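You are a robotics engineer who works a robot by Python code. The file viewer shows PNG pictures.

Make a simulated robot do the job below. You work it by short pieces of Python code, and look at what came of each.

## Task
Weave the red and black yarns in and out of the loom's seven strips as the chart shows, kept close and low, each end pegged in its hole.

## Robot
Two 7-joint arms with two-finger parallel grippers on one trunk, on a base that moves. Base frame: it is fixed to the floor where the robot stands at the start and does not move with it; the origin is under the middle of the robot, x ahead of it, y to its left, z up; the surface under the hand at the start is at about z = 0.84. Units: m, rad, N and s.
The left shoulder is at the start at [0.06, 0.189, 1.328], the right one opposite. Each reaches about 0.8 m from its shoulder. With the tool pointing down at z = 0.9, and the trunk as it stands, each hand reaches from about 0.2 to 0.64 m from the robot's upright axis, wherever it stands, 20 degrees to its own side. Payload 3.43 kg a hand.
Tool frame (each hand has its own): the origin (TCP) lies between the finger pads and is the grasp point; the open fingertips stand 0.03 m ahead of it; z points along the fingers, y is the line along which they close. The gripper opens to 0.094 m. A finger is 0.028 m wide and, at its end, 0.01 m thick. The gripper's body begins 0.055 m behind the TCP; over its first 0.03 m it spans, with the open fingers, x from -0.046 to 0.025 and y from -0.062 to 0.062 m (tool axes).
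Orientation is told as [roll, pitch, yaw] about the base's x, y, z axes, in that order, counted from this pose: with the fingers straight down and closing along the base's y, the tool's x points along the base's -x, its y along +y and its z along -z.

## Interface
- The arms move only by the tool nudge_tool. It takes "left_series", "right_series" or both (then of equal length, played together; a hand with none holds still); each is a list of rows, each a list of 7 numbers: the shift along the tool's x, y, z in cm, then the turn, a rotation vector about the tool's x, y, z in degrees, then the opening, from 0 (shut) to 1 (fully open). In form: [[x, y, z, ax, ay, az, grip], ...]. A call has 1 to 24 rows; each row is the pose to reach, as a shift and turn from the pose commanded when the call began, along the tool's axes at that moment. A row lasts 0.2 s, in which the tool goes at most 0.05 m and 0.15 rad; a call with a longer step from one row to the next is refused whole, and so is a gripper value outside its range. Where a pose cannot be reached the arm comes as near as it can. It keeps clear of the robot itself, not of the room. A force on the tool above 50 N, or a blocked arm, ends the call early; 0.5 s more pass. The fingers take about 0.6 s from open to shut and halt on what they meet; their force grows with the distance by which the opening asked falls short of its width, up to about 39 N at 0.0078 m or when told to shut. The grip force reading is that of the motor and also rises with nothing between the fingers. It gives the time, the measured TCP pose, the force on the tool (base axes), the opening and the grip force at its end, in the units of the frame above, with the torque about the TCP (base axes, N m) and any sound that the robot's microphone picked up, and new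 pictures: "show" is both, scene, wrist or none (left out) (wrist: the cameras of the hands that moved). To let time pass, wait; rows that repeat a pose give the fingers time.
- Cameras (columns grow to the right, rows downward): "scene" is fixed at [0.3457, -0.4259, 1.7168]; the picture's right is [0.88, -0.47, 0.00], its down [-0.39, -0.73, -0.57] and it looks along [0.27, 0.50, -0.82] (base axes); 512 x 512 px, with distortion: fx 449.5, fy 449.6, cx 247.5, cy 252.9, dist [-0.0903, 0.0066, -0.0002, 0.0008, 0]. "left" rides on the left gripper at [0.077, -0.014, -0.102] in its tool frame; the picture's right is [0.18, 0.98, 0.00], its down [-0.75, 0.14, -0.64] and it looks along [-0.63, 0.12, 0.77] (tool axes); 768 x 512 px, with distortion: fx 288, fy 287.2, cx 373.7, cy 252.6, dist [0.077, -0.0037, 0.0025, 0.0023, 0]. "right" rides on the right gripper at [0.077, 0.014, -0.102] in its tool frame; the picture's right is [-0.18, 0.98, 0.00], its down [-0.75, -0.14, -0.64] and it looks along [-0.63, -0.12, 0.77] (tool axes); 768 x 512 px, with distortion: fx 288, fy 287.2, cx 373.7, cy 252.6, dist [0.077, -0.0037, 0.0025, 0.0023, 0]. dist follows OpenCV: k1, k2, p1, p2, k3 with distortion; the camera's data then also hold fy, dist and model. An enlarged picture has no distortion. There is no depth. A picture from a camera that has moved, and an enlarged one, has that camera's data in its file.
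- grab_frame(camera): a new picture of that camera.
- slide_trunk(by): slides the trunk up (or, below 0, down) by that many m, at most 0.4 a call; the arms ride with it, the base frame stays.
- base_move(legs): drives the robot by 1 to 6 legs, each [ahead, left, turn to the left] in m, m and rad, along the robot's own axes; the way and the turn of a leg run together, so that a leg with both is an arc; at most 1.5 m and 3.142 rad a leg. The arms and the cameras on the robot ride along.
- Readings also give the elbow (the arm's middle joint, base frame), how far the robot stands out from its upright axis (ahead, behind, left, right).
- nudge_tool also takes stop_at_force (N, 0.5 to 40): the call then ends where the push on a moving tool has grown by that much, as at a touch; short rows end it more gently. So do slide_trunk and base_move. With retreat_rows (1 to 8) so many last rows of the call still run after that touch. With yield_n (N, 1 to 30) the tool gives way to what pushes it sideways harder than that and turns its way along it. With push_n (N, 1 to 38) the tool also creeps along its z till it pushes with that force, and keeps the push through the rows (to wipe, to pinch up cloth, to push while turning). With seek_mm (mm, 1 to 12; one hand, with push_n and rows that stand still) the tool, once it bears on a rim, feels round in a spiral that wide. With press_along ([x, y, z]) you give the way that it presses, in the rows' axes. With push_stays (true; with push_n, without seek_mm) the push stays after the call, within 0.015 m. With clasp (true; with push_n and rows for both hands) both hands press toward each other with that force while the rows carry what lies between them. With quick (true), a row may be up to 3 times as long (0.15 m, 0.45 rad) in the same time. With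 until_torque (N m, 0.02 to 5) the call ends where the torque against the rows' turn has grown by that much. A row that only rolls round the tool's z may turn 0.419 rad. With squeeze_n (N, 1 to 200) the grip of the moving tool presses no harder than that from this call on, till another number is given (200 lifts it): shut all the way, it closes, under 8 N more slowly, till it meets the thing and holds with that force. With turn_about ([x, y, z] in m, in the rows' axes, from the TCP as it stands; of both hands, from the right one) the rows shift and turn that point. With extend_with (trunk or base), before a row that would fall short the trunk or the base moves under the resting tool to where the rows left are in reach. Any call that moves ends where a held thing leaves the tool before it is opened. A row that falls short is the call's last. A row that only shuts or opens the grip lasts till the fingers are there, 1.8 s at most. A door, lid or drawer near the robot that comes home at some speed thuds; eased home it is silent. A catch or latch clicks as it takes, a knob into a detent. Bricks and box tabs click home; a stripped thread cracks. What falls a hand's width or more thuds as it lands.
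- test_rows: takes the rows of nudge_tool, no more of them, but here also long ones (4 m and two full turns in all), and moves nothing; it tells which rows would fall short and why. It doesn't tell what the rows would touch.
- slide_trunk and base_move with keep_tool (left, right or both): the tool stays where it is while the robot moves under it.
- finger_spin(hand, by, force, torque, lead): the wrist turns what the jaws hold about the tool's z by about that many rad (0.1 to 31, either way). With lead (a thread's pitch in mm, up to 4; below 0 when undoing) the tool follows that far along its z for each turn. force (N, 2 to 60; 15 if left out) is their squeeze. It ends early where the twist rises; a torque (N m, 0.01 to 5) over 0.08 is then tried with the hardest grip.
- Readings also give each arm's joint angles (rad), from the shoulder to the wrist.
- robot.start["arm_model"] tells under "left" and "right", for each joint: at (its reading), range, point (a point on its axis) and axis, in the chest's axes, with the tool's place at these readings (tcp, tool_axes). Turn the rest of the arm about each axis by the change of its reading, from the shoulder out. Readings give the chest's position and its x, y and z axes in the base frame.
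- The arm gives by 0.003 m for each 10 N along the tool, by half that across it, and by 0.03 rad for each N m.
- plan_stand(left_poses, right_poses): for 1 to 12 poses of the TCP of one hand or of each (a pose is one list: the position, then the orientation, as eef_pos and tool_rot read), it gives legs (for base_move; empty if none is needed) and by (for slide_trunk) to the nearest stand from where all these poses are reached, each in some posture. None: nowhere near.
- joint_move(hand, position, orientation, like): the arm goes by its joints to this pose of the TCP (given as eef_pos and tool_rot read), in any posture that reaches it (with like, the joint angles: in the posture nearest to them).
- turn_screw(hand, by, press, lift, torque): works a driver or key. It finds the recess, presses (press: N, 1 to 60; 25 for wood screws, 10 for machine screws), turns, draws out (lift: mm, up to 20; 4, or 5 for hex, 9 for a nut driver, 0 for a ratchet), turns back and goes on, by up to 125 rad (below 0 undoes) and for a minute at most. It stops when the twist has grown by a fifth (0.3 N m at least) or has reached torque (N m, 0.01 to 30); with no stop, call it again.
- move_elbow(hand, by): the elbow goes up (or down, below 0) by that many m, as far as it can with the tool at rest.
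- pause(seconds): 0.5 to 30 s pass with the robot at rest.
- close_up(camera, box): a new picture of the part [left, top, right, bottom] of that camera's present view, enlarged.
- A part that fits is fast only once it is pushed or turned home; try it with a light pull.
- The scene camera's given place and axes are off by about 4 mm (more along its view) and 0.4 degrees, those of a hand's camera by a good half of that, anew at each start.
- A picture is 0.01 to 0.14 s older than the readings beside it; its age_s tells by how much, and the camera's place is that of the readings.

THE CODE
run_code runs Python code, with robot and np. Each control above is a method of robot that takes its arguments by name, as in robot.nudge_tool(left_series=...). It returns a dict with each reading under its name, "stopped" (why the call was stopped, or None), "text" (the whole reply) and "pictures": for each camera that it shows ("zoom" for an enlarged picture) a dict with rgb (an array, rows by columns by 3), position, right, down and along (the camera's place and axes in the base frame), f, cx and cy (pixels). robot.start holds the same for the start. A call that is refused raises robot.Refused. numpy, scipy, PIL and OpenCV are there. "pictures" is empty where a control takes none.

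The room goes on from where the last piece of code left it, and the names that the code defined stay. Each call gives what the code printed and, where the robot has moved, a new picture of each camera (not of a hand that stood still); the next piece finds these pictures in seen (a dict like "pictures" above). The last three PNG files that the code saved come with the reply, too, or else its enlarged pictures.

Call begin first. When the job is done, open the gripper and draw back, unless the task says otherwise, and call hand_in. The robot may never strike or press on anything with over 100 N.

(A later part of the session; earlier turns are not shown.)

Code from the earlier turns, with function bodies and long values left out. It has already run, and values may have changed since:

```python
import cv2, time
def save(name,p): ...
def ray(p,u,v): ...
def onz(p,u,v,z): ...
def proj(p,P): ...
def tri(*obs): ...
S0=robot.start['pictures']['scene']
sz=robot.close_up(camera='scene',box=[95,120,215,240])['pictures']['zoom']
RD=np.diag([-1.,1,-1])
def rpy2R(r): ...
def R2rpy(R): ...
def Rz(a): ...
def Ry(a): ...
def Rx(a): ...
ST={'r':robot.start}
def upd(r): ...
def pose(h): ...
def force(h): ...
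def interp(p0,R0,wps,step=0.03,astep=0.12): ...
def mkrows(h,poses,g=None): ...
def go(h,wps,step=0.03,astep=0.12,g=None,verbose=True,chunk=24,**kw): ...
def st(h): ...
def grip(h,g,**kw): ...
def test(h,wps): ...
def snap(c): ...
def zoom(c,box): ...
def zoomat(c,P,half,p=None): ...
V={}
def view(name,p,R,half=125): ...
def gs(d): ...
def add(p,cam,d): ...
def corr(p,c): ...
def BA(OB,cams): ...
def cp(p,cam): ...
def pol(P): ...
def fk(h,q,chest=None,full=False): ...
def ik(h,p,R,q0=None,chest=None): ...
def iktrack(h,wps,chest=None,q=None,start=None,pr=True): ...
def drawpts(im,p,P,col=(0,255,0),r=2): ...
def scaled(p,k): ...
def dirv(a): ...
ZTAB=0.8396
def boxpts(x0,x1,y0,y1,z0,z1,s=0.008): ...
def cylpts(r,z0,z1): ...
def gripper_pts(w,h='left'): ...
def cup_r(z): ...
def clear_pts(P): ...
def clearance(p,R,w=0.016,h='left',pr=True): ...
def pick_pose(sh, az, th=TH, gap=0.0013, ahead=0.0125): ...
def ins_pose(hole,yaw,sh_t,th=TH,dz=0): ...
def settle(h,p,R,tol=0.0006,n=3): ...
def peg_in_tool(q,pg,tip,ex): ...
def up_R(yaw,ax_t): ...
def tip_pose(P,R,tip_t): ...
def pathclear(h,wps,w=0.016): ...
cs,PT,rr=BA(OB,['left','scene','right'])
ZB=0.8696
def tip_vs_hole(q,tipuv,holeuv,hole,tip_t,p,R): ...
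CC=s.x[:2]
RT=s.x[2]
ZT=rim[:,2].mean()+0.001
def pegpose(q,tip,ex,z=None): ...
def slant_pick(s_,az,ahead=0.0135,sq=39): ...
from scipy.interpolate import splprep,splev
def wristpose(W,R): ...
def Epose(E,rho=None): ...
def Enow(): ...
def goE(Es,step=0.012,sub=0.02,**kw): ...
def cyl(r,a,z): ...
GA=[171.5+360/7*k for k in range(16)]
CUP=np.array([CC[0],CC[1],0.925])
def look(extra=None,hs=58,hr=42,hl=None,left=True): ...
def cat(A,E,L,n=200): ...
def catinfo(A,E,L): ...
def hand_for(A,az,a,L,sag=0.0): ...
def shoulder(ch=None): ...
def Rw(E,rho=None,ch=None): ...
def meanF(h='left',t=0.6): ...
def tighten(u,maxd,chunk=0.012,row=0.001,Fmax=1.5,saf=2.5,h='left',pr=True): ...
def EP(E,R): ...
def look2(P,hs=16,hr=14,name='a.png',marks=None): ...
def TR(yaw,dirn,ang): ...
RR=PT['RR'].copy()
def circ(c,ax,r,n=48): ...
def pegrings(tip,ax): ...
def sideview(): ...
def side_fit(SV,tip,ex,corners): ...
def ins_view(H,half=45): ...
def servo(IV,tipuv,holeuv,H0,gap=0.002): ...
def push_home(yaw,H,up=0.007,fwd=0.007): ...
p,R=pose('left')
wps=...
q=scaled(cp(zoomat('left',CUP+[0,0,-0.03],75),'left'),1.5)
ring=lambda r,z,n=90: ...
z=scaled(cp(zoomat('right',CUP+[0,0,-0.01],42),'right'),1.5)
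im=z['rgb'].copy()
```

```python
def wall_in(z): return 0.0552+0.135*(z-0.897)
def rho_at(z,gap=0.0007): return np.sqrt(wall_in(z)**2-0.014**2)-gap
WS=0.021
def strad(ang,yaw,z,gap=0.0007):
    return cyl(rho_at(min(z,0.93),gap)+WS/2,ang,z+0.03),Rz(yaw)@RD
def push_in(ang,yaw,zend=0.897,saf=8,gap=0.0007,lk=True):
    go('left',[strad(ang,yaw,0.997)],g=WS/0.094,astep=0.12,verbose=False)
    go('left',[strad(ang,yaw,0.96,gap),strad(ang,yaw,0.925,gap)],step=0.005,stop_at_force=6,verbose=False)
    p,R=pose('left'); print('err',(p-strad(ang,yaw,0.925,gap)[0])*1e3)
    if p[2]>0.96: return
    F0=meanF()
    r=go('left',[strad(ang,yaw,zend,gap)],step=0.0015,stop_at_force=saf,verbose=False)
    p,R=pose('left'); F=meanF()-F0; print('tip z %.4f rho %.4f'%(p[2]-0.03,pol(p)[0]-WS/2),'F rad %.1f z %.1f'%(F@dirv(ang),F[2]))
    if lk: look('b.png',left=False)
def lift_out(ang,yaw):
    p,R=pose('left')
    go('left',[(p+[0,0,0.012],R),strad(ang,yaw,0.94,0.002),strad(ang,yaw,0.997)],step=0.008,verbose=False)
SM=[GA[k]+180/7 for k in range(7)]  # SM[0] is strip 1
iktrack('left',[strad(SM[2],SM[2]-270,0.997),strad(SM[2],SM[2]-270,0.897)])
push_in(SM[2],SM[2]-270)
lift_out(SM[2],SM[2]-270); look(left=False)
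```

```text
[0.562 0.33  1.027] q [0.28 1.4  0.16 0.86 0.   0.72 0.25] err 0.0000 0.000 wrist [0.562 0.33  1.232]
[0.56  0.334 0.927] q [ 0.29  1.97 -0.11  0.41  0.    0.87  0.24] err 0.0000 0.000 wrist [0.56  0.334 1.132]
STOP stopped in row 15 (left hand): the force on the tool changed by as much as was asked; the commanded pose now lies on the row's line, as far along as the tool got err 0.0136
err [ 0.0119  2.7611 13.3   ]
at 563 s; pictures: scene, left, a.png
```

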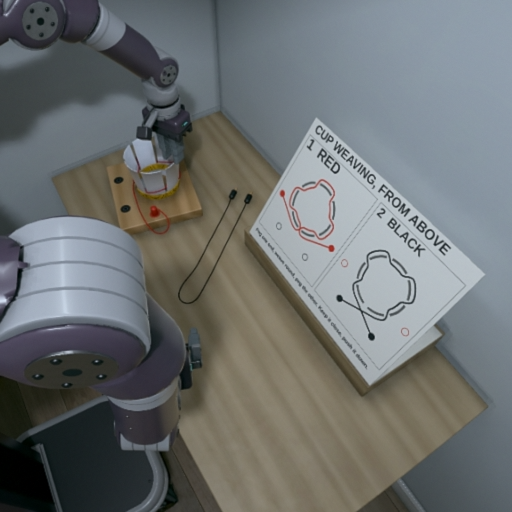

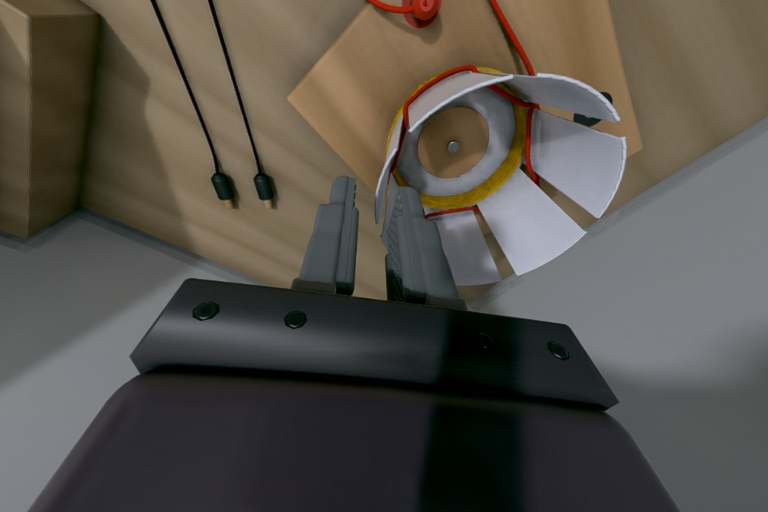

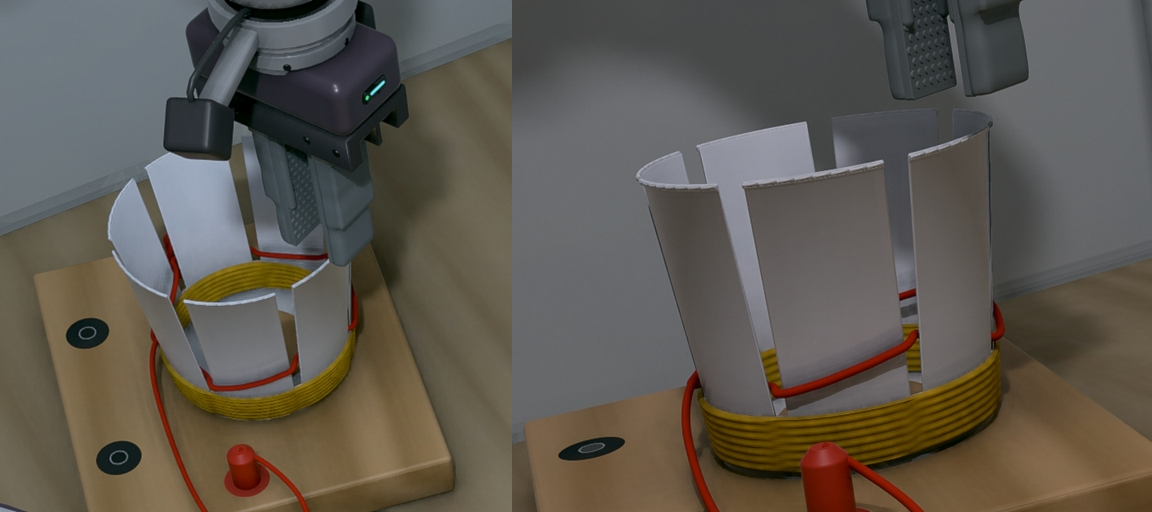

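```python
q=V['rt2']
for n,uv,z in (('S3',(318,425),0.906),('S5',(665,607),0.906),('S7',(765,210),0.905),('S1',(580,88),0.900)): print(n,np.round(pol(onz(q,*uv,z)),4))
def disk_center(img,uv,r=14):
    a=img.astype(float); x,y=int(uv[0]),int(uv[1]); w=a[y-r:y+r+1,x-r:x+r+1]
    m=((w[...,0]-w[...,2])<18).astype(float); yy,xx=np.mgrid[y-r:y+r+1,x-r:x+r+1]
    return np.array([(m*xx).sum(),(m*yy).sum()])/m.sum()
sz_now=zoom('scene',[95,120,215,240])
for k,uv in (('BL',(103,258)),('BR',(134,379))):
    a=disk_center(sz['rgb'],uv,26); b_=disk_center(sz_now['rgb'],uv,26); print(k,a,b_,(onz(cp(sz_now,'scene'),*b_,ZB)-onz(cp(sz,'scene'),*a,ZB))*1e3)
save('a.png',np.hstack([sz['rgb'],sz_now['rgb']]))
```

```text
S3 [  0.0492 299.2173   0.906 ]
S5 [ 0.0475 44.202   0.906 ]
S7 [  0.0467 149.8071   0.905 ]
S1 [  0.0483 197.1559   0.9   ]
BL [102.7271 258.2249] [104.4074 258.4064] [ 0.8709 -0.6376  0.    ]
BR [133.4367 378.8046] [134.7858 379.1699] [ 0.6094 -0.6443  0.    ]
at 563 s; pictures: a.png
```

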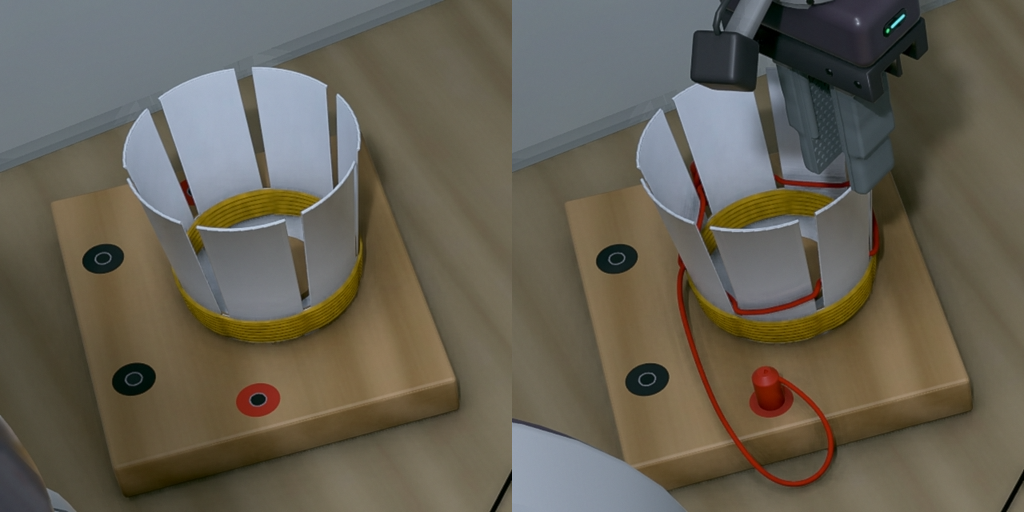

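```python
SH=np.array([0.0007,-0.0006,0]); CC=CC+SH[:2]
HOLE={k:np.array([*PT[k][:2],ZB])+SH for k in ('RL','BL','BR','RR')}
WS=0.026
push_in(SM[2],SM[2]-270,gap=0.0045,saf=6)
lift_out(SM[2],SM[2]-270) if False else None
```

```text
err [ 0.3633  0.2361 -0.    ]
tip z 0.8976 rho 0.0503 F rad 0.7 z 0.0
at 574 s; pictures: scene, left, b.png
```

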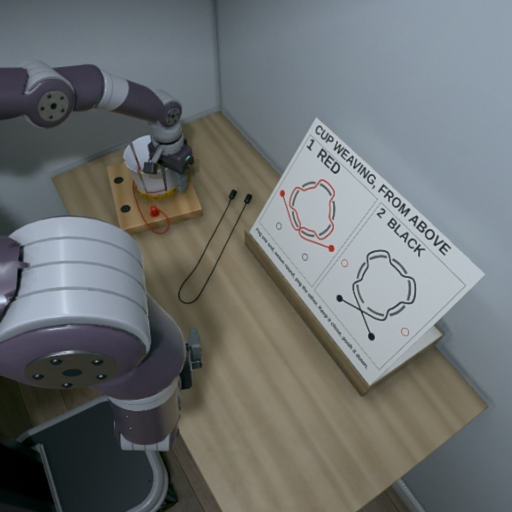

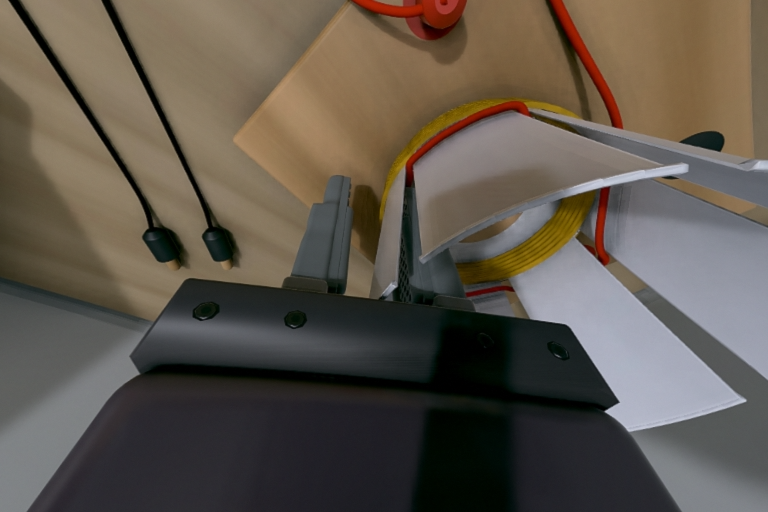

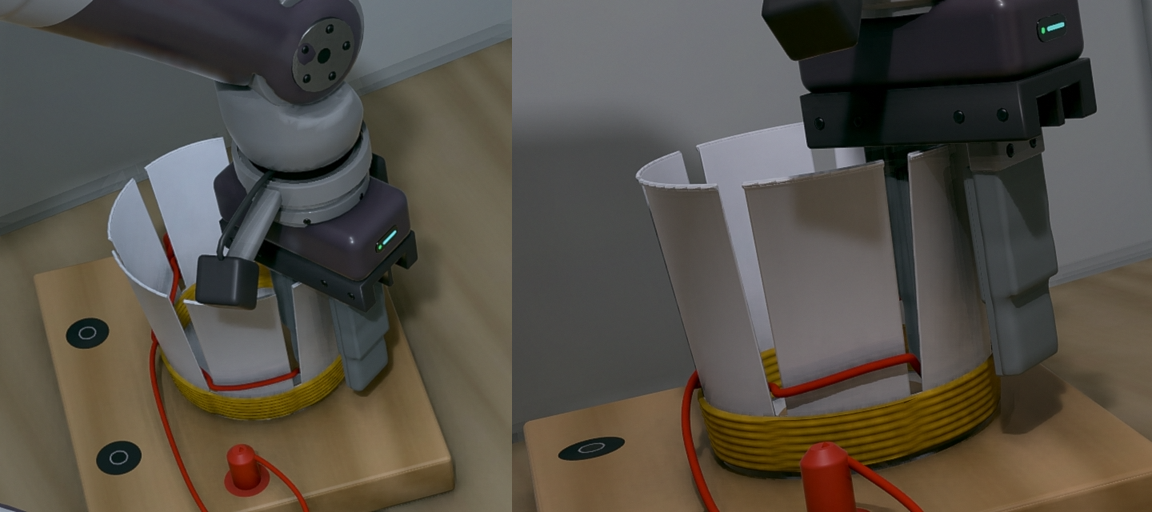

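```python
go('left',[strad(SM[2],SM[2]-270,0.8955,0.0045)],step=0.001,stop_at_force=5)
def lift_out(ang,yaw):
    p,R=pose('left')
    go('left',[(p+[0,0,0.012],R),strad(ang,yaw,0.94,0.005),strad(ang,yaw,0.997,0.005)],step=0.008,verbose=False)
lift_out(SM[2],SM[2]-270)
def push_in(ang,yaw,zend=0.896,saf=5,gap=0.0045,lk=False):
    go('left',[strad(ang,yaw,0.997,gap)],g=WS/0.094,astep=0.12,verbose=False)
    go('left',[strad(ang,yaw,0.985,gap)],verbose=False)
    r=go('left',[strad(ang,yaw,0.93,gap)],step=0.004,stop_at_force=5,verbose=False)
    if not r.get('fail'):
        F0=meanF()
        r=go('left',[strad(ang,yaw,zend,gap)],step=0.0017,stop_at_force=saf,verbose=False)
        p,R=pose('left'); F=meanF()-F0; print('%.0f tip z %.4f rho %.4f'%(ang%360,p[2]-0.03,pol(p)[0]-WS/2),'F rad %.1f z %.1f'%(F@dirv(ang),F[2]))
    if lk: look('b.png',left=False)
    lift_out(ang,yaw)
for k,yaw in ((4,SM[4]-450),(6,SM[6]-450),(0,SM[0]-270)):
    print(yaw); iktrack('left',[strad(SM[k],yaw,0.997),strad(SM[k],yaw,0.896)]); clearance(*strad(SM[k],yaw,0.896),0.026)
```

```text
left t 574.4 p [0.5609 0.3345 0.9256] rpy [-0.4  0.2 30.1] F [1.6, 0.2, 0.4] w 0.0255 gf 0.0 q [0.288, 2.018, -0.152, 0.37, 0.009, 0.906, 0.23] el [0.332, 0.27, 1.2716]
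-47.071428571428555
[0.58  0.436 1.027] q [ 0.44  1.79 -0.22  0.57  0.    0.94 -1.27] err 0.0023 0.060 wrist [0.567 0.43  1.232]
[0.577 0.433 0.926] q [ 0.44  2.07 -0.22  0.34  0.    0.75 -1.26] err 0.0121 0.190 wrist [0.532 0.412 1.133]
fingers {'cup': 3, 'wall': 159, 'back': 212, 'base': 26, 'table': 56} body {'cup': 3, 'wall': 101, 'back': 181, 'base': 111, 'table': 141}
55.78571428571428
[0.471 0.428 1.027] q [0.53 1.23 0.25 1.14 0.   0.51 0.44] err 0.0000 0.000 wrist [0.471 0.428 1.232]
[0.475 0.425 0.926] q [0.52 1.62 0.16 0.83 0.   0.54 0.45] err 0.0000 0.000 wrist [0.475 0.425 1.131]
fingers {'cup': 3, 'wall': 159, 'back': 313, 'base': 26, 'table': 56} body {'cup': 3, 'wall': 130, 'back': 282, 'base': 111, 'table': 141}
-72.78571428571428
[0.462 0.367 1.027] q [ 0.42  1.12  0.34  1.29  0.    0.38 -1.69] err 0.0000 0.000 wrist [0.462 0.367 1.232]
[0.466 0.369 0.926] q [ 0.42  1.49  0.26  0.99  0.    0.39 -1.69] err 0.0000 0.000 wrist [0.466 0.369 1.131]
fingers {'cup': 3, 'wall': 223, 'back': 322, 'base': 26, 'table': 56} body {'cup': 3, 'wall': 137, 'back': 290, 'base': 111, 'table': 141}
at 578 s; pictures: scene, left
```

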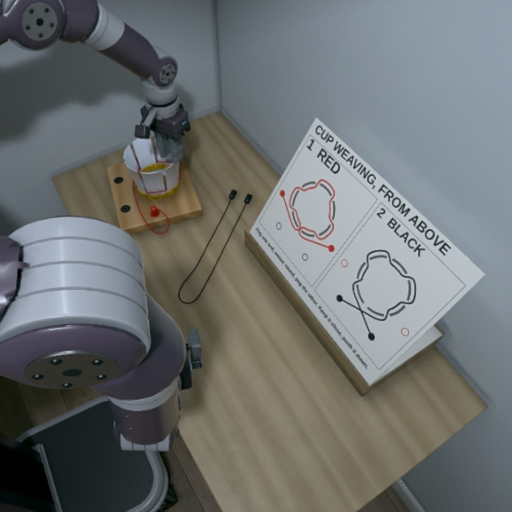

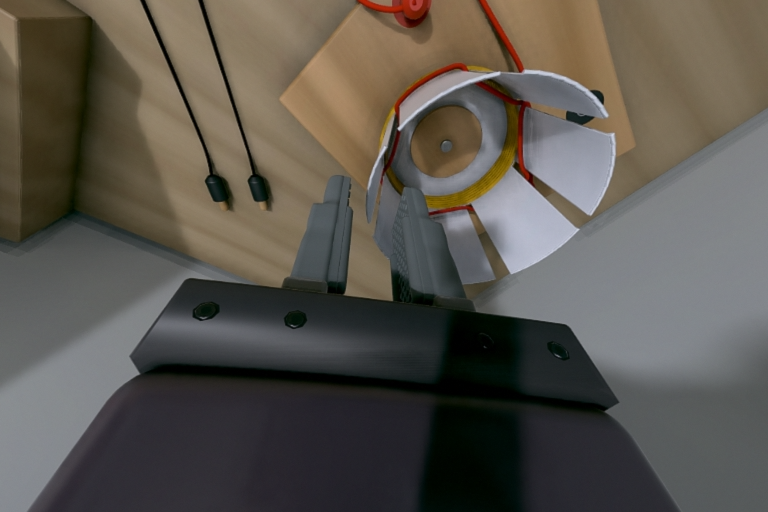

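```python
p,R=pose('left'); go('left',[(p+[-0.02,0,0.02],R)])
r=upd(robot.slide_trunk(by=-0.14,keep_tool='both')); print(r['stopped']); st('left'); st('right')
k,yaw=4,SM[4]-450
iktrack('left',[strad(SM[k],yaw,0.997),strad(SM[k],yaw,0.896)]); r=test('left',[strad(SM[k],yaw,0.997,.0045),strad(SM[k],yaw,0.896,.0045)])
if 'short' not in r['text']:
    push_in(SM[4],SM[4]-450); push_in(SM[6],SM[6]-450); push_in(SM[0],SM[0]-270)
    go('left',[([0.52,0.39,1.09],Rz(0)@Ry(3)@RD)],g=1.0,astep=0.12)
    look(hl=95)
```

```text
left t 579.2 p [0.5414 0.3315 1.0463] rpy [ 0.1  0.1 29.6] F [0.0, 0.9, -0.2] w 0.0258 gf 0.1 q [0.29, 1.26, 0.195, 1.059, -0.002, 0.625, 0.23] el [0.3575, 0.2776, 1.4511]
None
left t 581.3 p [0.5416 0.3314 1.0461] rpy [ 0.1  0.2 29.6] F [-0.1, 0.7, 0.2] w 0.0258 gf 0.1 q [0.288, 1.197, 0.262, 1.038, -0.002, 0.644, 0.23] el [0.3577, 0.2778, 1.4486]
right t 581.3 p [ 0.3611 -0.1217  1.0627] rpy [  0.4 -46.8  69.8] F [0.3, 1.0, -0.8] w 0.094 gf 0.1 q [0.288, 0.698, 0.979, 1.583, -1.407, -0.831, -0.155] el [0.3047, -0.2617, 1.4769]
[0.58  0.436 1.027] q [ 0.45  1.75 -0.22  0.61  0.    0.94 -1.27] err 0.0019 0.053 wrist [0.569 0.43  1.232]
[0.577 0.433 0.926] q [ 0.44  2.05 -0.22  0.34  0.    0.79 -1.27] err 0.0103 0.168 wrist [0.538 0.414 1.133]
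left hand would fall short: row 1, 2 (row 1: joint 6 at its end (1 is at the shoulder); short by 0.012 m and 0.105 rad; no clear posture reaches the last pose from here; it does with the base 0.1 m ahead and 0.0 to the left; with extend_with the robot looks for a place from which the rows are in reach)
at 581 s; pictures: scene, left
```

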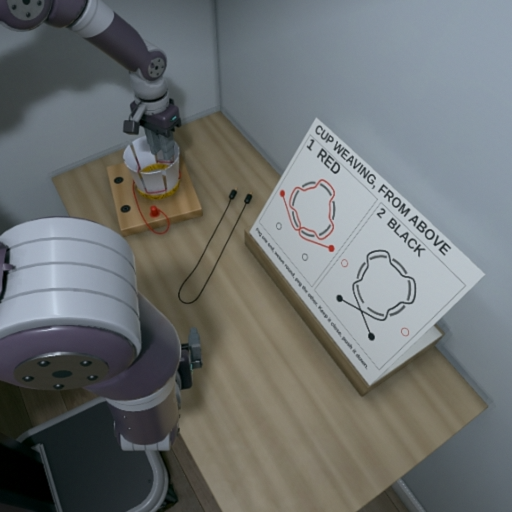

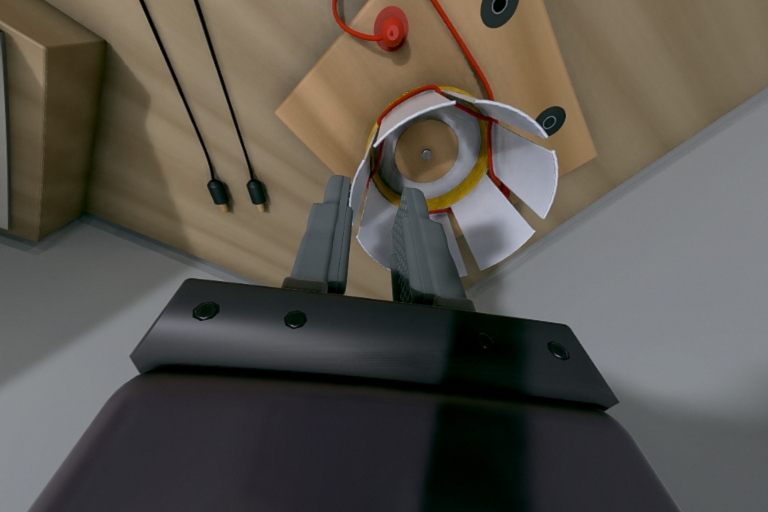

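```python
print(ST['r']['chest position'],ST['r']['trunk travel left (down, up)'],ST['r']['stands out'])
print(ST['r']['text'][-500:])
p,R=pose('left'); go('left',[([0.46,0.33,1.09],R)])
r=upd(robot.slide_trunk(by=-0.05)); print(r['stopped'],r['chest position'])
r=upd(robot.base_move(legs=[[0.08,0,0]])); print(r['stopped'],r['robot x, y, heading'],r['chest position']); st('left'); st('right')
```

```text
[0.0038, 0.0001, 1.4074] [-0.979, 0.011] [0.592, 0.23, 0.386, 0.323]
e: [-0.01, -0.02, 0.0]
right_grip_width: 0.094
right_gripper_force: 0.1
right_joint angles: [0.288, 0.698, 0.979, 1.583, -1.407, -0.831, -0.155]
right_elbow: [0.3047, -0.2617, 1.4769]
right hand out of reach, approached as far as the arm can: row 1
trunk travel left (down, up): [-0.979, 0.011]
robot x, y, heading: [-0.0003, 0.0015, -0.003]
stands out: [0.592, 0.23, 0.386, 0.323]
chest position: [0.0038, 0.0001, 1.4074]
chest axes: [[1.0, 0.0, -0.0022], [0.0, 1.0, -0.0003], [0.0022, 0.0003, 1.0]]
left t 583.3 p [0.4591 0.3293 1.0917] rpy [ 0.1  0.2 29.6] F [-0.2, -0.8, 0.0] w 0.0258 gf 0.1 q [0.34, 0.82, 0.445, 1.45, -0.002, 0.428, 0.18] el [0.322, 0.2794, 1.5296]
None [0.0015, 0.001, 1.3579]
None [0.0819, -0.0019, 0.001] [0.0838, -0.0, 1.3572]
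left t 586.2 p [0.5409 0.329  1.0418] rpy [ 0.1  0.2 29.6] F [0.0, 0.4, -0.7] w 0.0258 gf 0.2 q [0.339, 0.815, 0.456, 1.445, -0.002, 0.424, 0.18] el [0.3993, 0.2818, 1.4784]
right t 586.2 p [ 0.4421 -0.1226  1.0121] rpy [  0.5 -46.9  69.9] F [0.4, 0.6, 0.0] w 0.094 gf 0.0 q [0.288, 0.703, 0.979, 1.58, -1.405, -0.831, -0.161] el [0.3862, -0.2623, 1.4246]
at 586 s; pictures: scene, right, left
```

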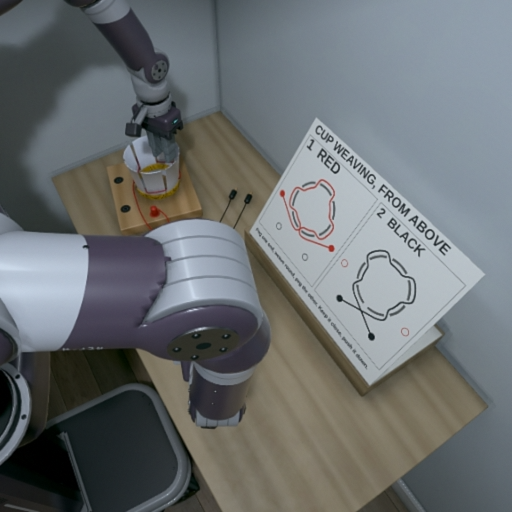

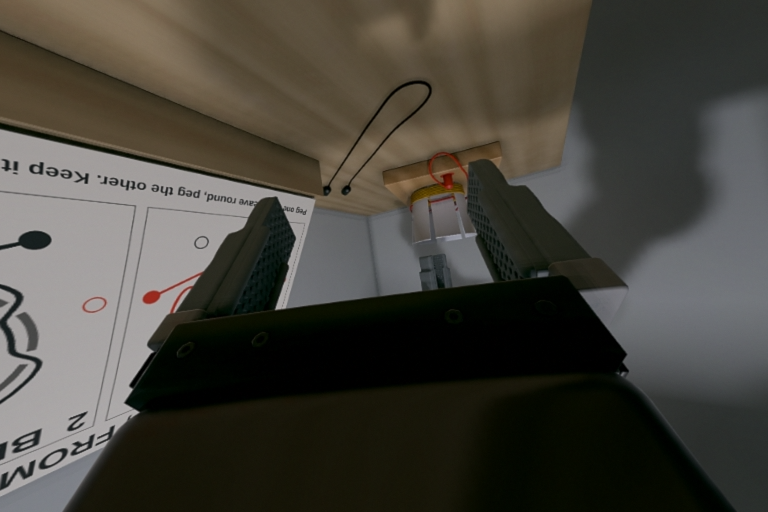

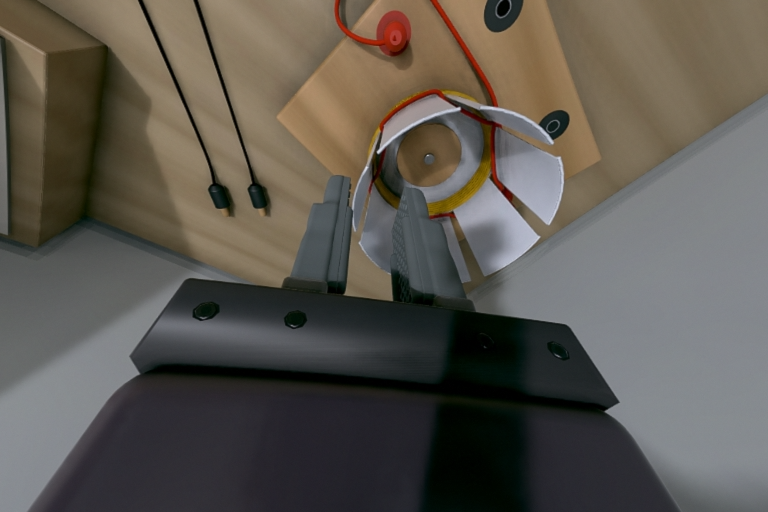

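```python
print('screw',onz(cp(seen['left'],'left'),429,158.5,0.881),CC)
R_NEAR=wristpose([0.35,-0.36,1.17],Rz(72)@Ry(-50)@RD)
iktrack('right',[R_NEAR]); go('right',[R_NEAR])
k,yaw=4,SM[4]-450
iktrack('left',[strad(SM[k],yaw,0.997),strad(SM[k],yaw,0.896)]); r=test('left',[strad(SM[k],yaw,0.997,.0045),strad(SM[k],yaw,0.896,.0045)])
iktrack('left',[strad(SM[6],SM[6]-450,0.997),strad(SM[6],SM[6]-450,0.896),strad(SM[0],SM[0]-270,0.997),strad(SM[0],SM[0]-270,0.896)])
```

```text
screw [0.5271 0.3863 0.881 ] [0.529  0.3882]
[ 0.399 -0.211  1.038] q [ 0.68  0.7   0.88  1.66 -1.86 -0.84 -0.12] err 0.0000 0.000 wrist [ 0.35 -0.36  1.17]
right t 587.6 p [ 0.3964 -0.2102  1.0386] rpy [  0.2 -49.8  71.7] F [0.4, -0.9, -0.6] w 0.094 gf 0.0 q [0.688, 0.698, 0.876, 1.667, -1.859, -0.838, -0.126] el [0.3416, -0.3535, 1.4476]
[0.58  0.436 1.027] q [ 0.52  1.13  0.26  1.06  0.    0.69 -1.34] err 0.0000 0.000 wrist [0.58  0.436 1.232]
[0.577 0.433 0.926] q [ 0.51  1.45  0.22  0.84  0.    0.63 -1.34] err 0.0000 0.000 wrist [0.577 0.433 1.131]
every row is in reach
[0.471 0.428 1.027] q [0.63 0.83 0.49 1.46 0.   0.36 0.34] err 0.0000 0.000 wrist [0.471 0.428 1.232]
[0.475 0.425 0.926] q [0.62 1.15 0.48 1.24 0.   0.28 0.35] err 0.0000 0.000 wrist [0.475 0.425 1.131]
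[0.462 0.367 1.027] q [ 0.51  0.74  0.56  1.6   0.01  0.24 -1.79] err 0.0000 0.000 wrist [0.462 0.367 1.232]
[0.466 0.369 0.926] q [ 0.51  1.06  0.56  1.36  0.01  0.16 -1.79] err 0.0000 0.000 wrist [0.466 0.369 1.131]
at 588 s; pictures: scene, right
```

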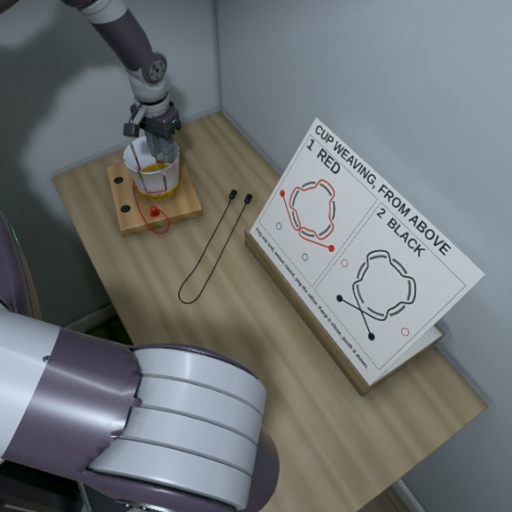

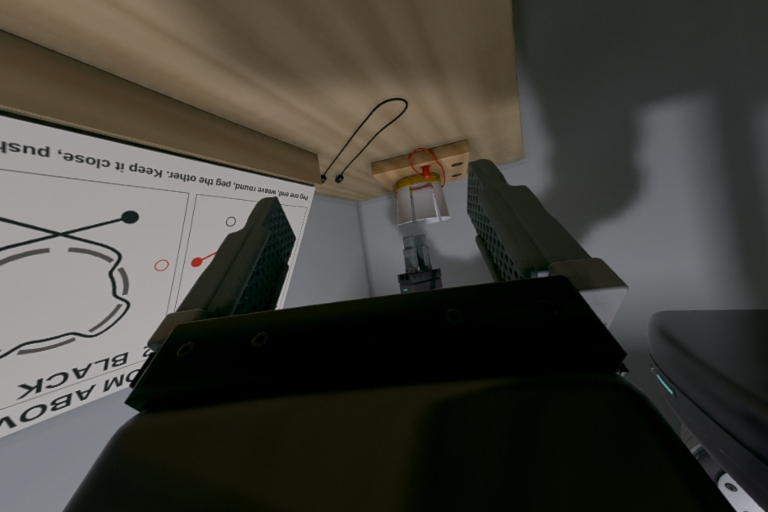

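```python
def screw_obs():
    f=cp(snap('left'),'left'); z=cp(zoomat('left',[*CC,0.88],43,f),'left'); u,v=proj(z,[*CC,0.88])[0].astype(int)
    a=z['rgb'].astype(float); r=60; w=a[v-r:v+r,u-r:u+r]
    m=((w[...,0]-w[...,2])/(w.sum(-1)/3+1)<0.22).astype(np.uint8)
    n,lab,stt,cen=cv2.connectedComponentsWithStats(m); i=1+np.argmax(stt[1:,4]); c=cen[i]+[u-r,v-r]
    return (z,*c)
ob=[screw_obs()]
for P,yaw in (([0.56,0.42,1.05],-20),([0.55,0.45,1.04],-60),([0.50,0.42,1.05],-100)):
    go('left',[(P,Rz(yaw)@RD)],astep=0.13,verbose=False); ob.append(screw_obs())
print([np.round(o[1:],1) for o in ob]); X,e=tri(*ob); print(X,e,CC)
```

```text
[array([374.9, 250.1]), array([360.7, 248.2]), array([373.4, 259. ]), array([378.2, 258.8])]
[0.5288 0.3863 0.88  ] [0.0013 0.001  0.0001 0.0012] [0.529  0.3882]
at 593 s; pictures: scene, left, 625_zoom.png, 628_zoom.png, 631_zoom.png
```

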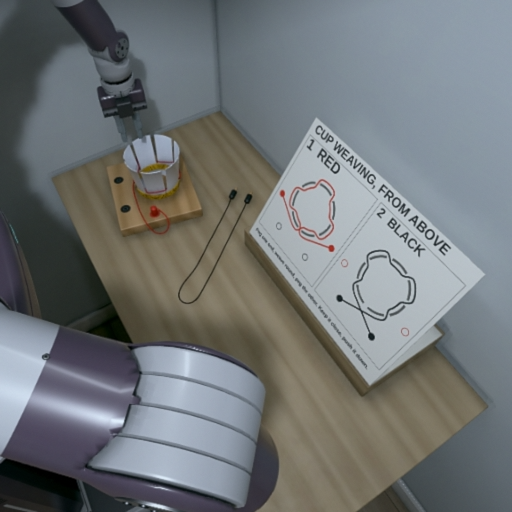

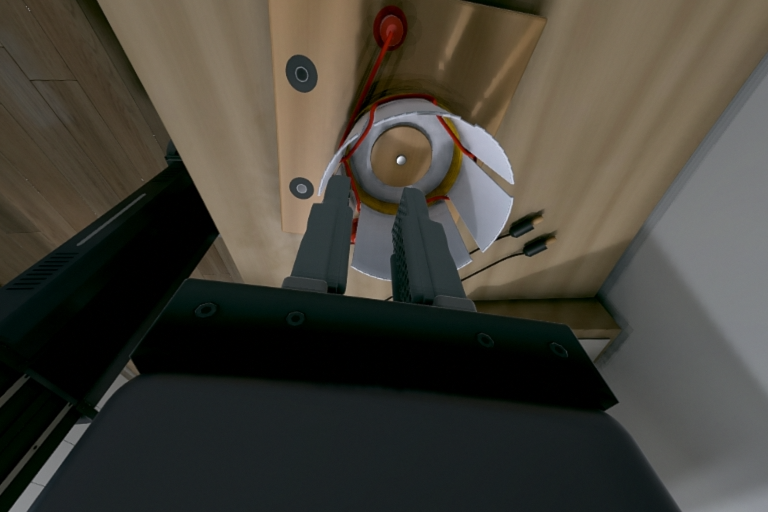

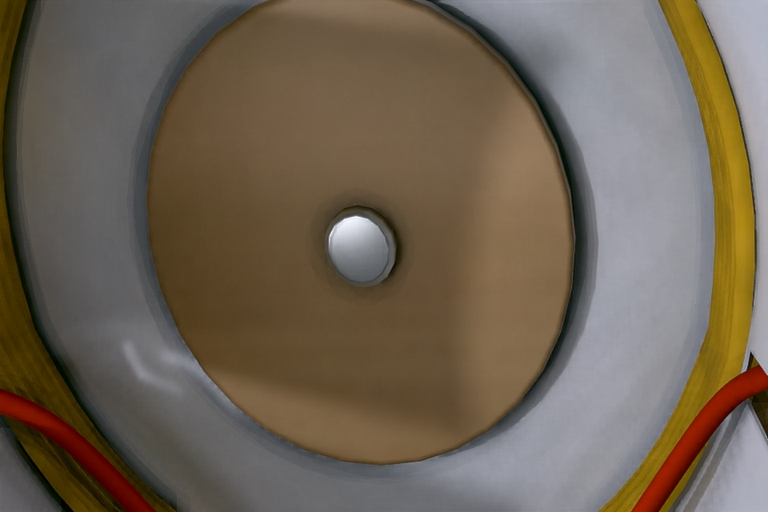

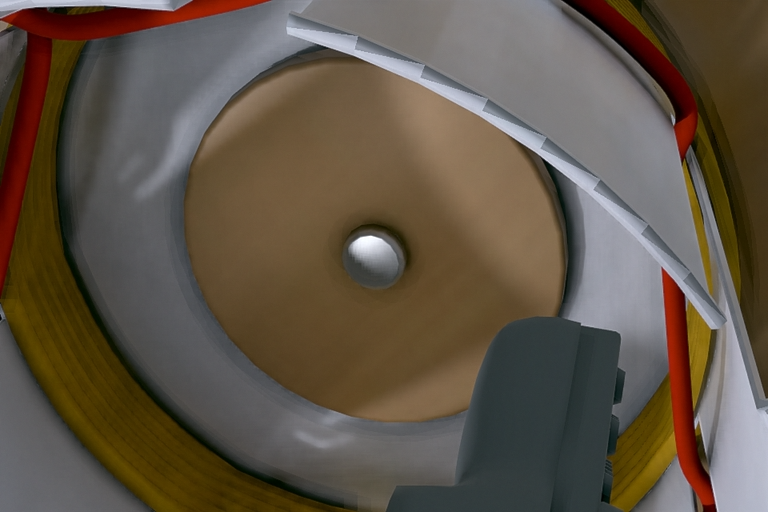

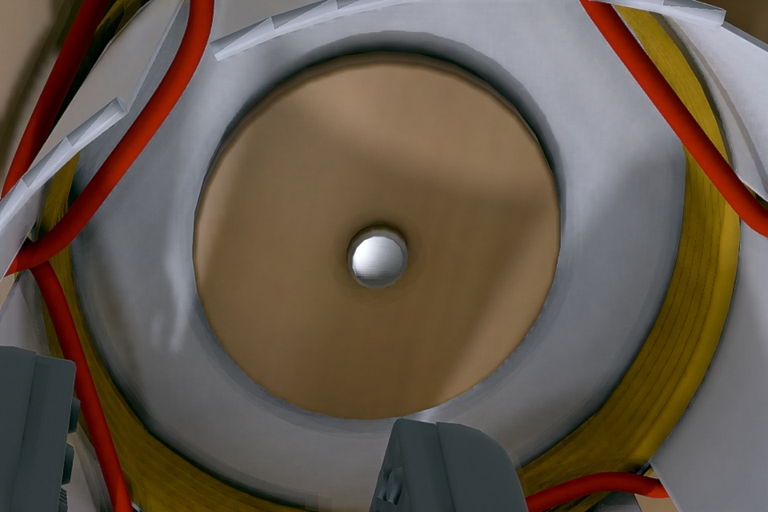

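```python
d_=np.array([0.5288,0.3867])-CC; CC=CC+d_
for k in HOLE: HOLE[k][:2]+=d_
push_in(SM[0],SM[0]-270); push_in(SM[4],SM[4]-450); push_in(SM[6],SM[6]-450)
go('left',[([0.545,0.40,1.09],Rz(10)@Ry(5)@RD)],g=1.0,astep=0.12)
look(hl=100)
```

```text
197 tip z 0.8969 rho 0.0478 F rad 0.2 z -0.2
43 tip z 0.8952 rho 0.0494 F rad 0.3 z 0.5
146 tip z 0.8958 rho 0.0480 F rad 0.2 z 0.4
left t 640.8 p [0.5459 0.4001 1.0898] rpy [0.  5.1 9.9] F [-0.1, -0.2, -0.7] w 0.0938 gf 0.1 q [0.475, 0.845, 0.365, 1.271, -0.035, 0.747, -0.274] el [0.3908, 0.3164, 1.4856]
at 641 s; pictures: scene, left, a.png
```

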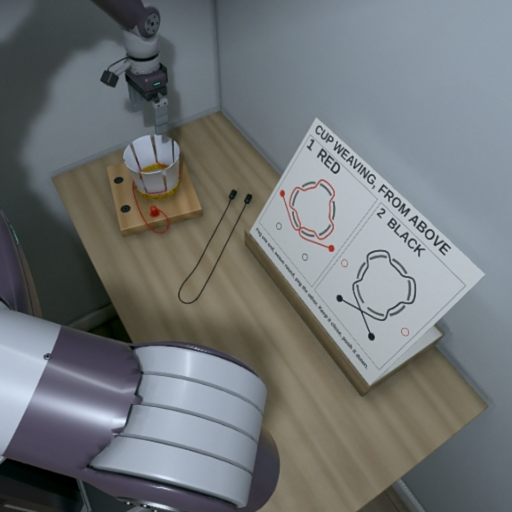

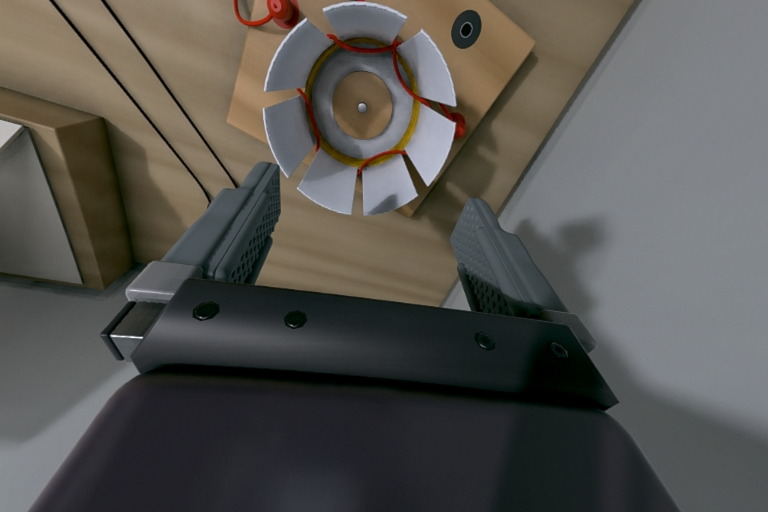

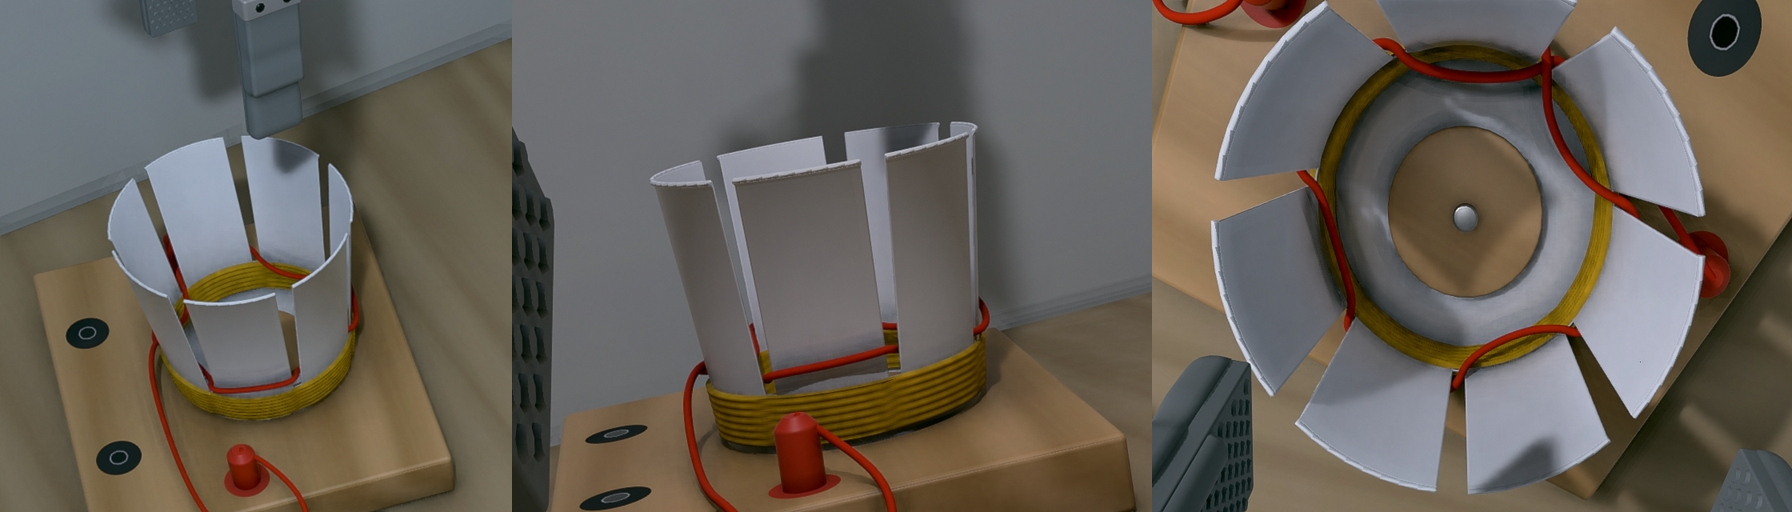

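```python
go('left',[([0.47,0.27,1.06],Rz(-40)@Ry(5)@RD),([0.465,0.265,0.99],Rz(-40)@Ry(8)@RD)],g=0.35,astep=0.12)
P0=np.array([0.46,0.27,0.865])
V['t1']=cp(zoomat('left',P0,110),'left'); save('a.png',V['t1'])
V['t2']=cp(zoomat('scene',P0+[0,0.02,0],42,S0),'scene'); V['t3']=cp(zoomat('right',P0+[0,0.02,0],45),'right')
save('b.png',np.hstack([V['t2']['rgb'],V['t3']['rgb']]))
```

```text
left t 643.5 p [0.4645 0.2631 0.9897] rpy [  0.1   8.  -39.7] F [0.1, -0.1, 0.0] w 0.0325 gf 0.1 q [0.162, 0.763, 0.707, 1.51, -0.412, 0.274, -0.452] el [0.407, 0.2317, 1.4561]
at 643 s; pictures: scene, left, a.png, b.png
```

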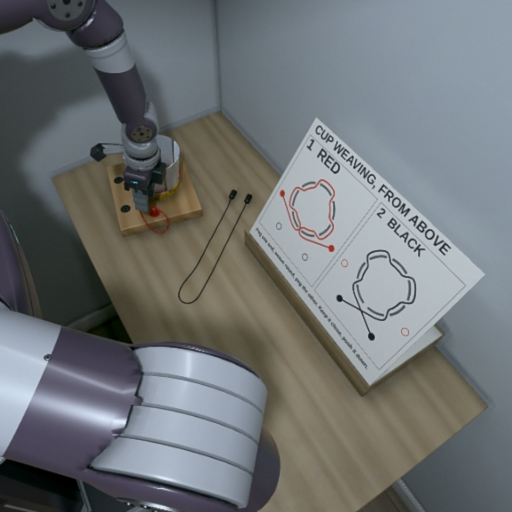

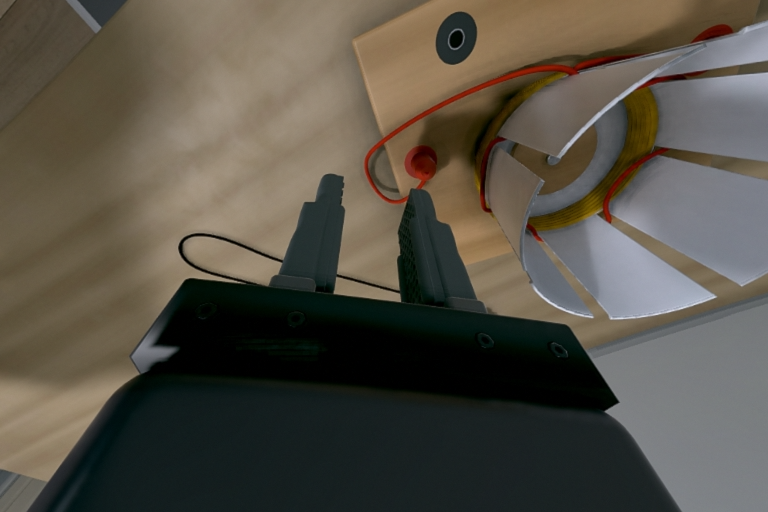

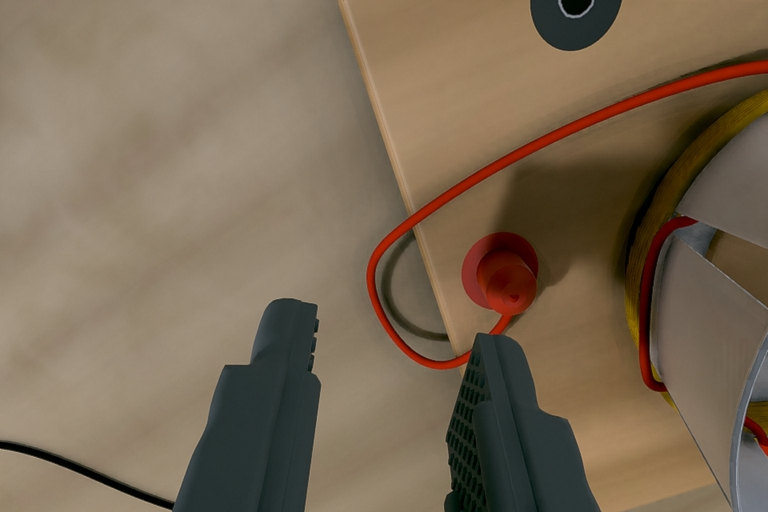

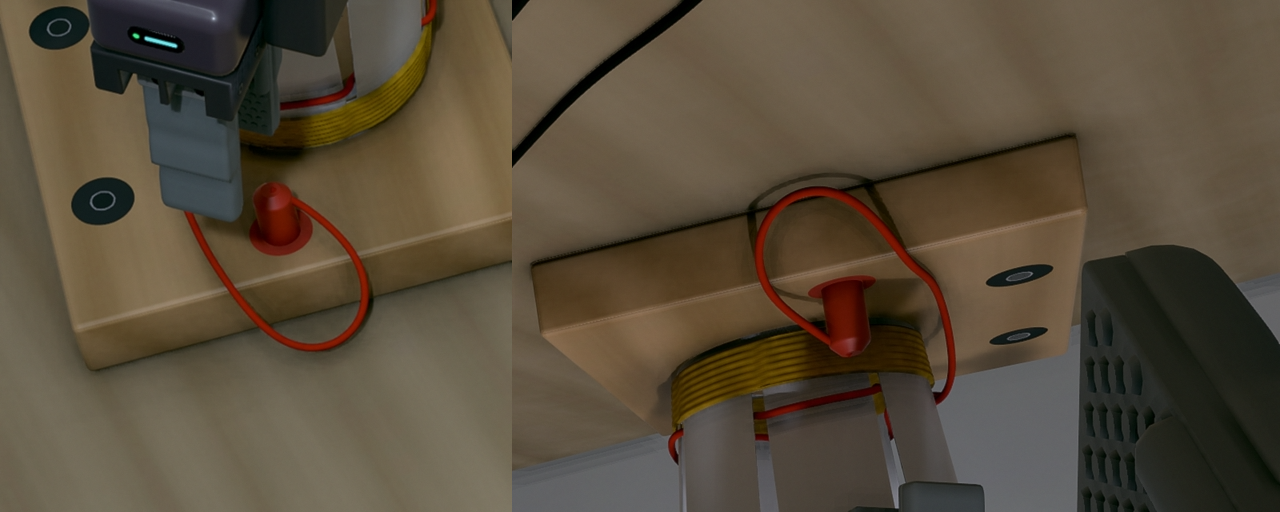

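```python
def tri_curve(A,ptsA,B,ptsB):
    tck,_=splprep(np.array(ptsB,float).T,s=0,k=min(3,len(ptsB)-1)); Bs=np.array(splev(np.linspace(0,1,300),tck)).T
    out=[]
    for i,uv in enumerate(ptsA):
        r_=[tri((A,*uv),(B,*b)) for b in Bs]; e=np.array([x[1].sum() for x in r_])
        c=[j for j in range(len(e)) if (j==0 or e[j]<=e[j-1]) and (j==len(e)-1 or e[j]<=e[j+1]) and e[j]<0.003 and 0.835<r_[j][0][2]<0.93]
        print(uv,[(r_[j][0].round(4).tolist(),round(e[j],4)) for j in c])
tri_curve(V['t1'],[(500,165),(412,222),(380,252),(371,280),(385,322),(415,356),(445,365)],V['t2'],[(190,214),(210,257),(240,300),(275,335),(312,347),(350,332),(366,295),(355,255),(325,222),(295,202)])
```

```text
(500, 165) [([0.4538, 0.3141, 0.8726], np.float64(0.0))]
(412, 222) [([0.4508, 0.2838, 0.8949], np.float64(0.0)), ([0.4577, 0.2824, 0.8614], np.float64(0.0))]
(380, 252) [([0.4478, 0.2743, 0.921], np.float64(0.0)), ([0.4621, 0.2678, 0.8564], np.float64(0.0))]
(371, 280) [([0.471, 0.2593, 0.8485], np.float64(0.0002))]
(385, 322) [([0.4883, 0.2556, 0.8453], np.float64(0.0))]
(415, 356) [([0.5028, 0.2604, 0.8542], np.float64(0.0))]
(445, 365) [([0.5069, 0.2699, 0.8659], np.float64(0.0001)), ([0.4876, 0.2744, 0.9124], np.float64(0.0006))]
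at 643 s; pictures: none, as the robot has not moved
```

```python
Pp=np.array([0.4795,0.2560,0.8465]); Rt=TR(-12,78,12)
def tipat(P,R,back=0.0): return np.array(P,float)-R[:,2]*(0.03-back),R
p1,_=tipat([Pp[0],Pp[1]-0.0005,ZTAB+0.0035],Rt)
wps=[(p1-Rt[:,2]*0.06,Rt),(p1-Rt[:,2]*0.02,Rt)]
for w in wps+[(p1,Rt)]: clearance(*w,0.013)
iktrack('left',wps+[(p1,Rt)])
go('left',wps,g=0.14,step=0.015,astep=0.1)
go('left',[(p1,Rt)],step=0.002,stop_at_force=4)
save('a.png',zoomat('left',Pp,60))
```

```text
fingers {'cup': 73, 'wall': 350, 'back': 326, 'base': 41, 'table': 59} body {'cup': 49, 'wall': 325, 'back': 295, 'base': 124, 'table': 133}
fingers {'cup': 70, 'wall': 342, 'back': 324, 'base': 11, 'table': 20} body {'cup': 39, 'wall': 317, 'back': 294, 'base': 84, 'table': 94}
fingers {'cup': 68, 'wall': 338, 'back': 323, 'base': 7, 'table': 0} body {'cup': 37, 'wall': 313, 'back': 293, 'base': 64, 'table': 75}
[0.476 0.237 0.931] q [ 0.02  0.65  1.37  0.87 -0.8   0.28  0.54] err 0.0000 0.000 wrist [0.467 0.195 1.132]
[0.477 0.245 0.892] q [ 0.05  0.84  1.33  0.73 -0.84  0.27  0.56] err 0.0000 0.000 wrist [0.468 0.204 1.093]
[0.478 0.249 0.872] q [ 0.06  0.93  1.3   0.67 -0.85  0.27  0.56] err 0.0000 0.000 wrist [0.469 0.208 1.073]
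left t 645.8 p [0.4766 0.2465 0.8914] rpy [ 11.9   0.3 -12. ] F [-0.2, 0.0, -0.9] w 0.0137 gf 0.0 q [0.049, 0.848, 1.288, 0.782, -0.873, 0.265, 0.593] el [0.3739, 0.1982, 1.35]
STOP stopped in row 10 (left hand): the force on the tool changed by as much as was asked; the commanded pose now lies on the row's line, as far along as the tool got err 0.0014
left t 648.6 p [0.4796 0.2495 0.8726] rpy [ 11.7  -0.2 -11.9] F [-0.6, 0.1, 0.6] w 0.0137 gf 0.0 q [0.061, 0.937, 1.265, 0.714, -0.885, 0.257, 0.597] el [0.3754, 0.2012, 1.3289]
at 649 s; pictures: scene, left, a.png
```

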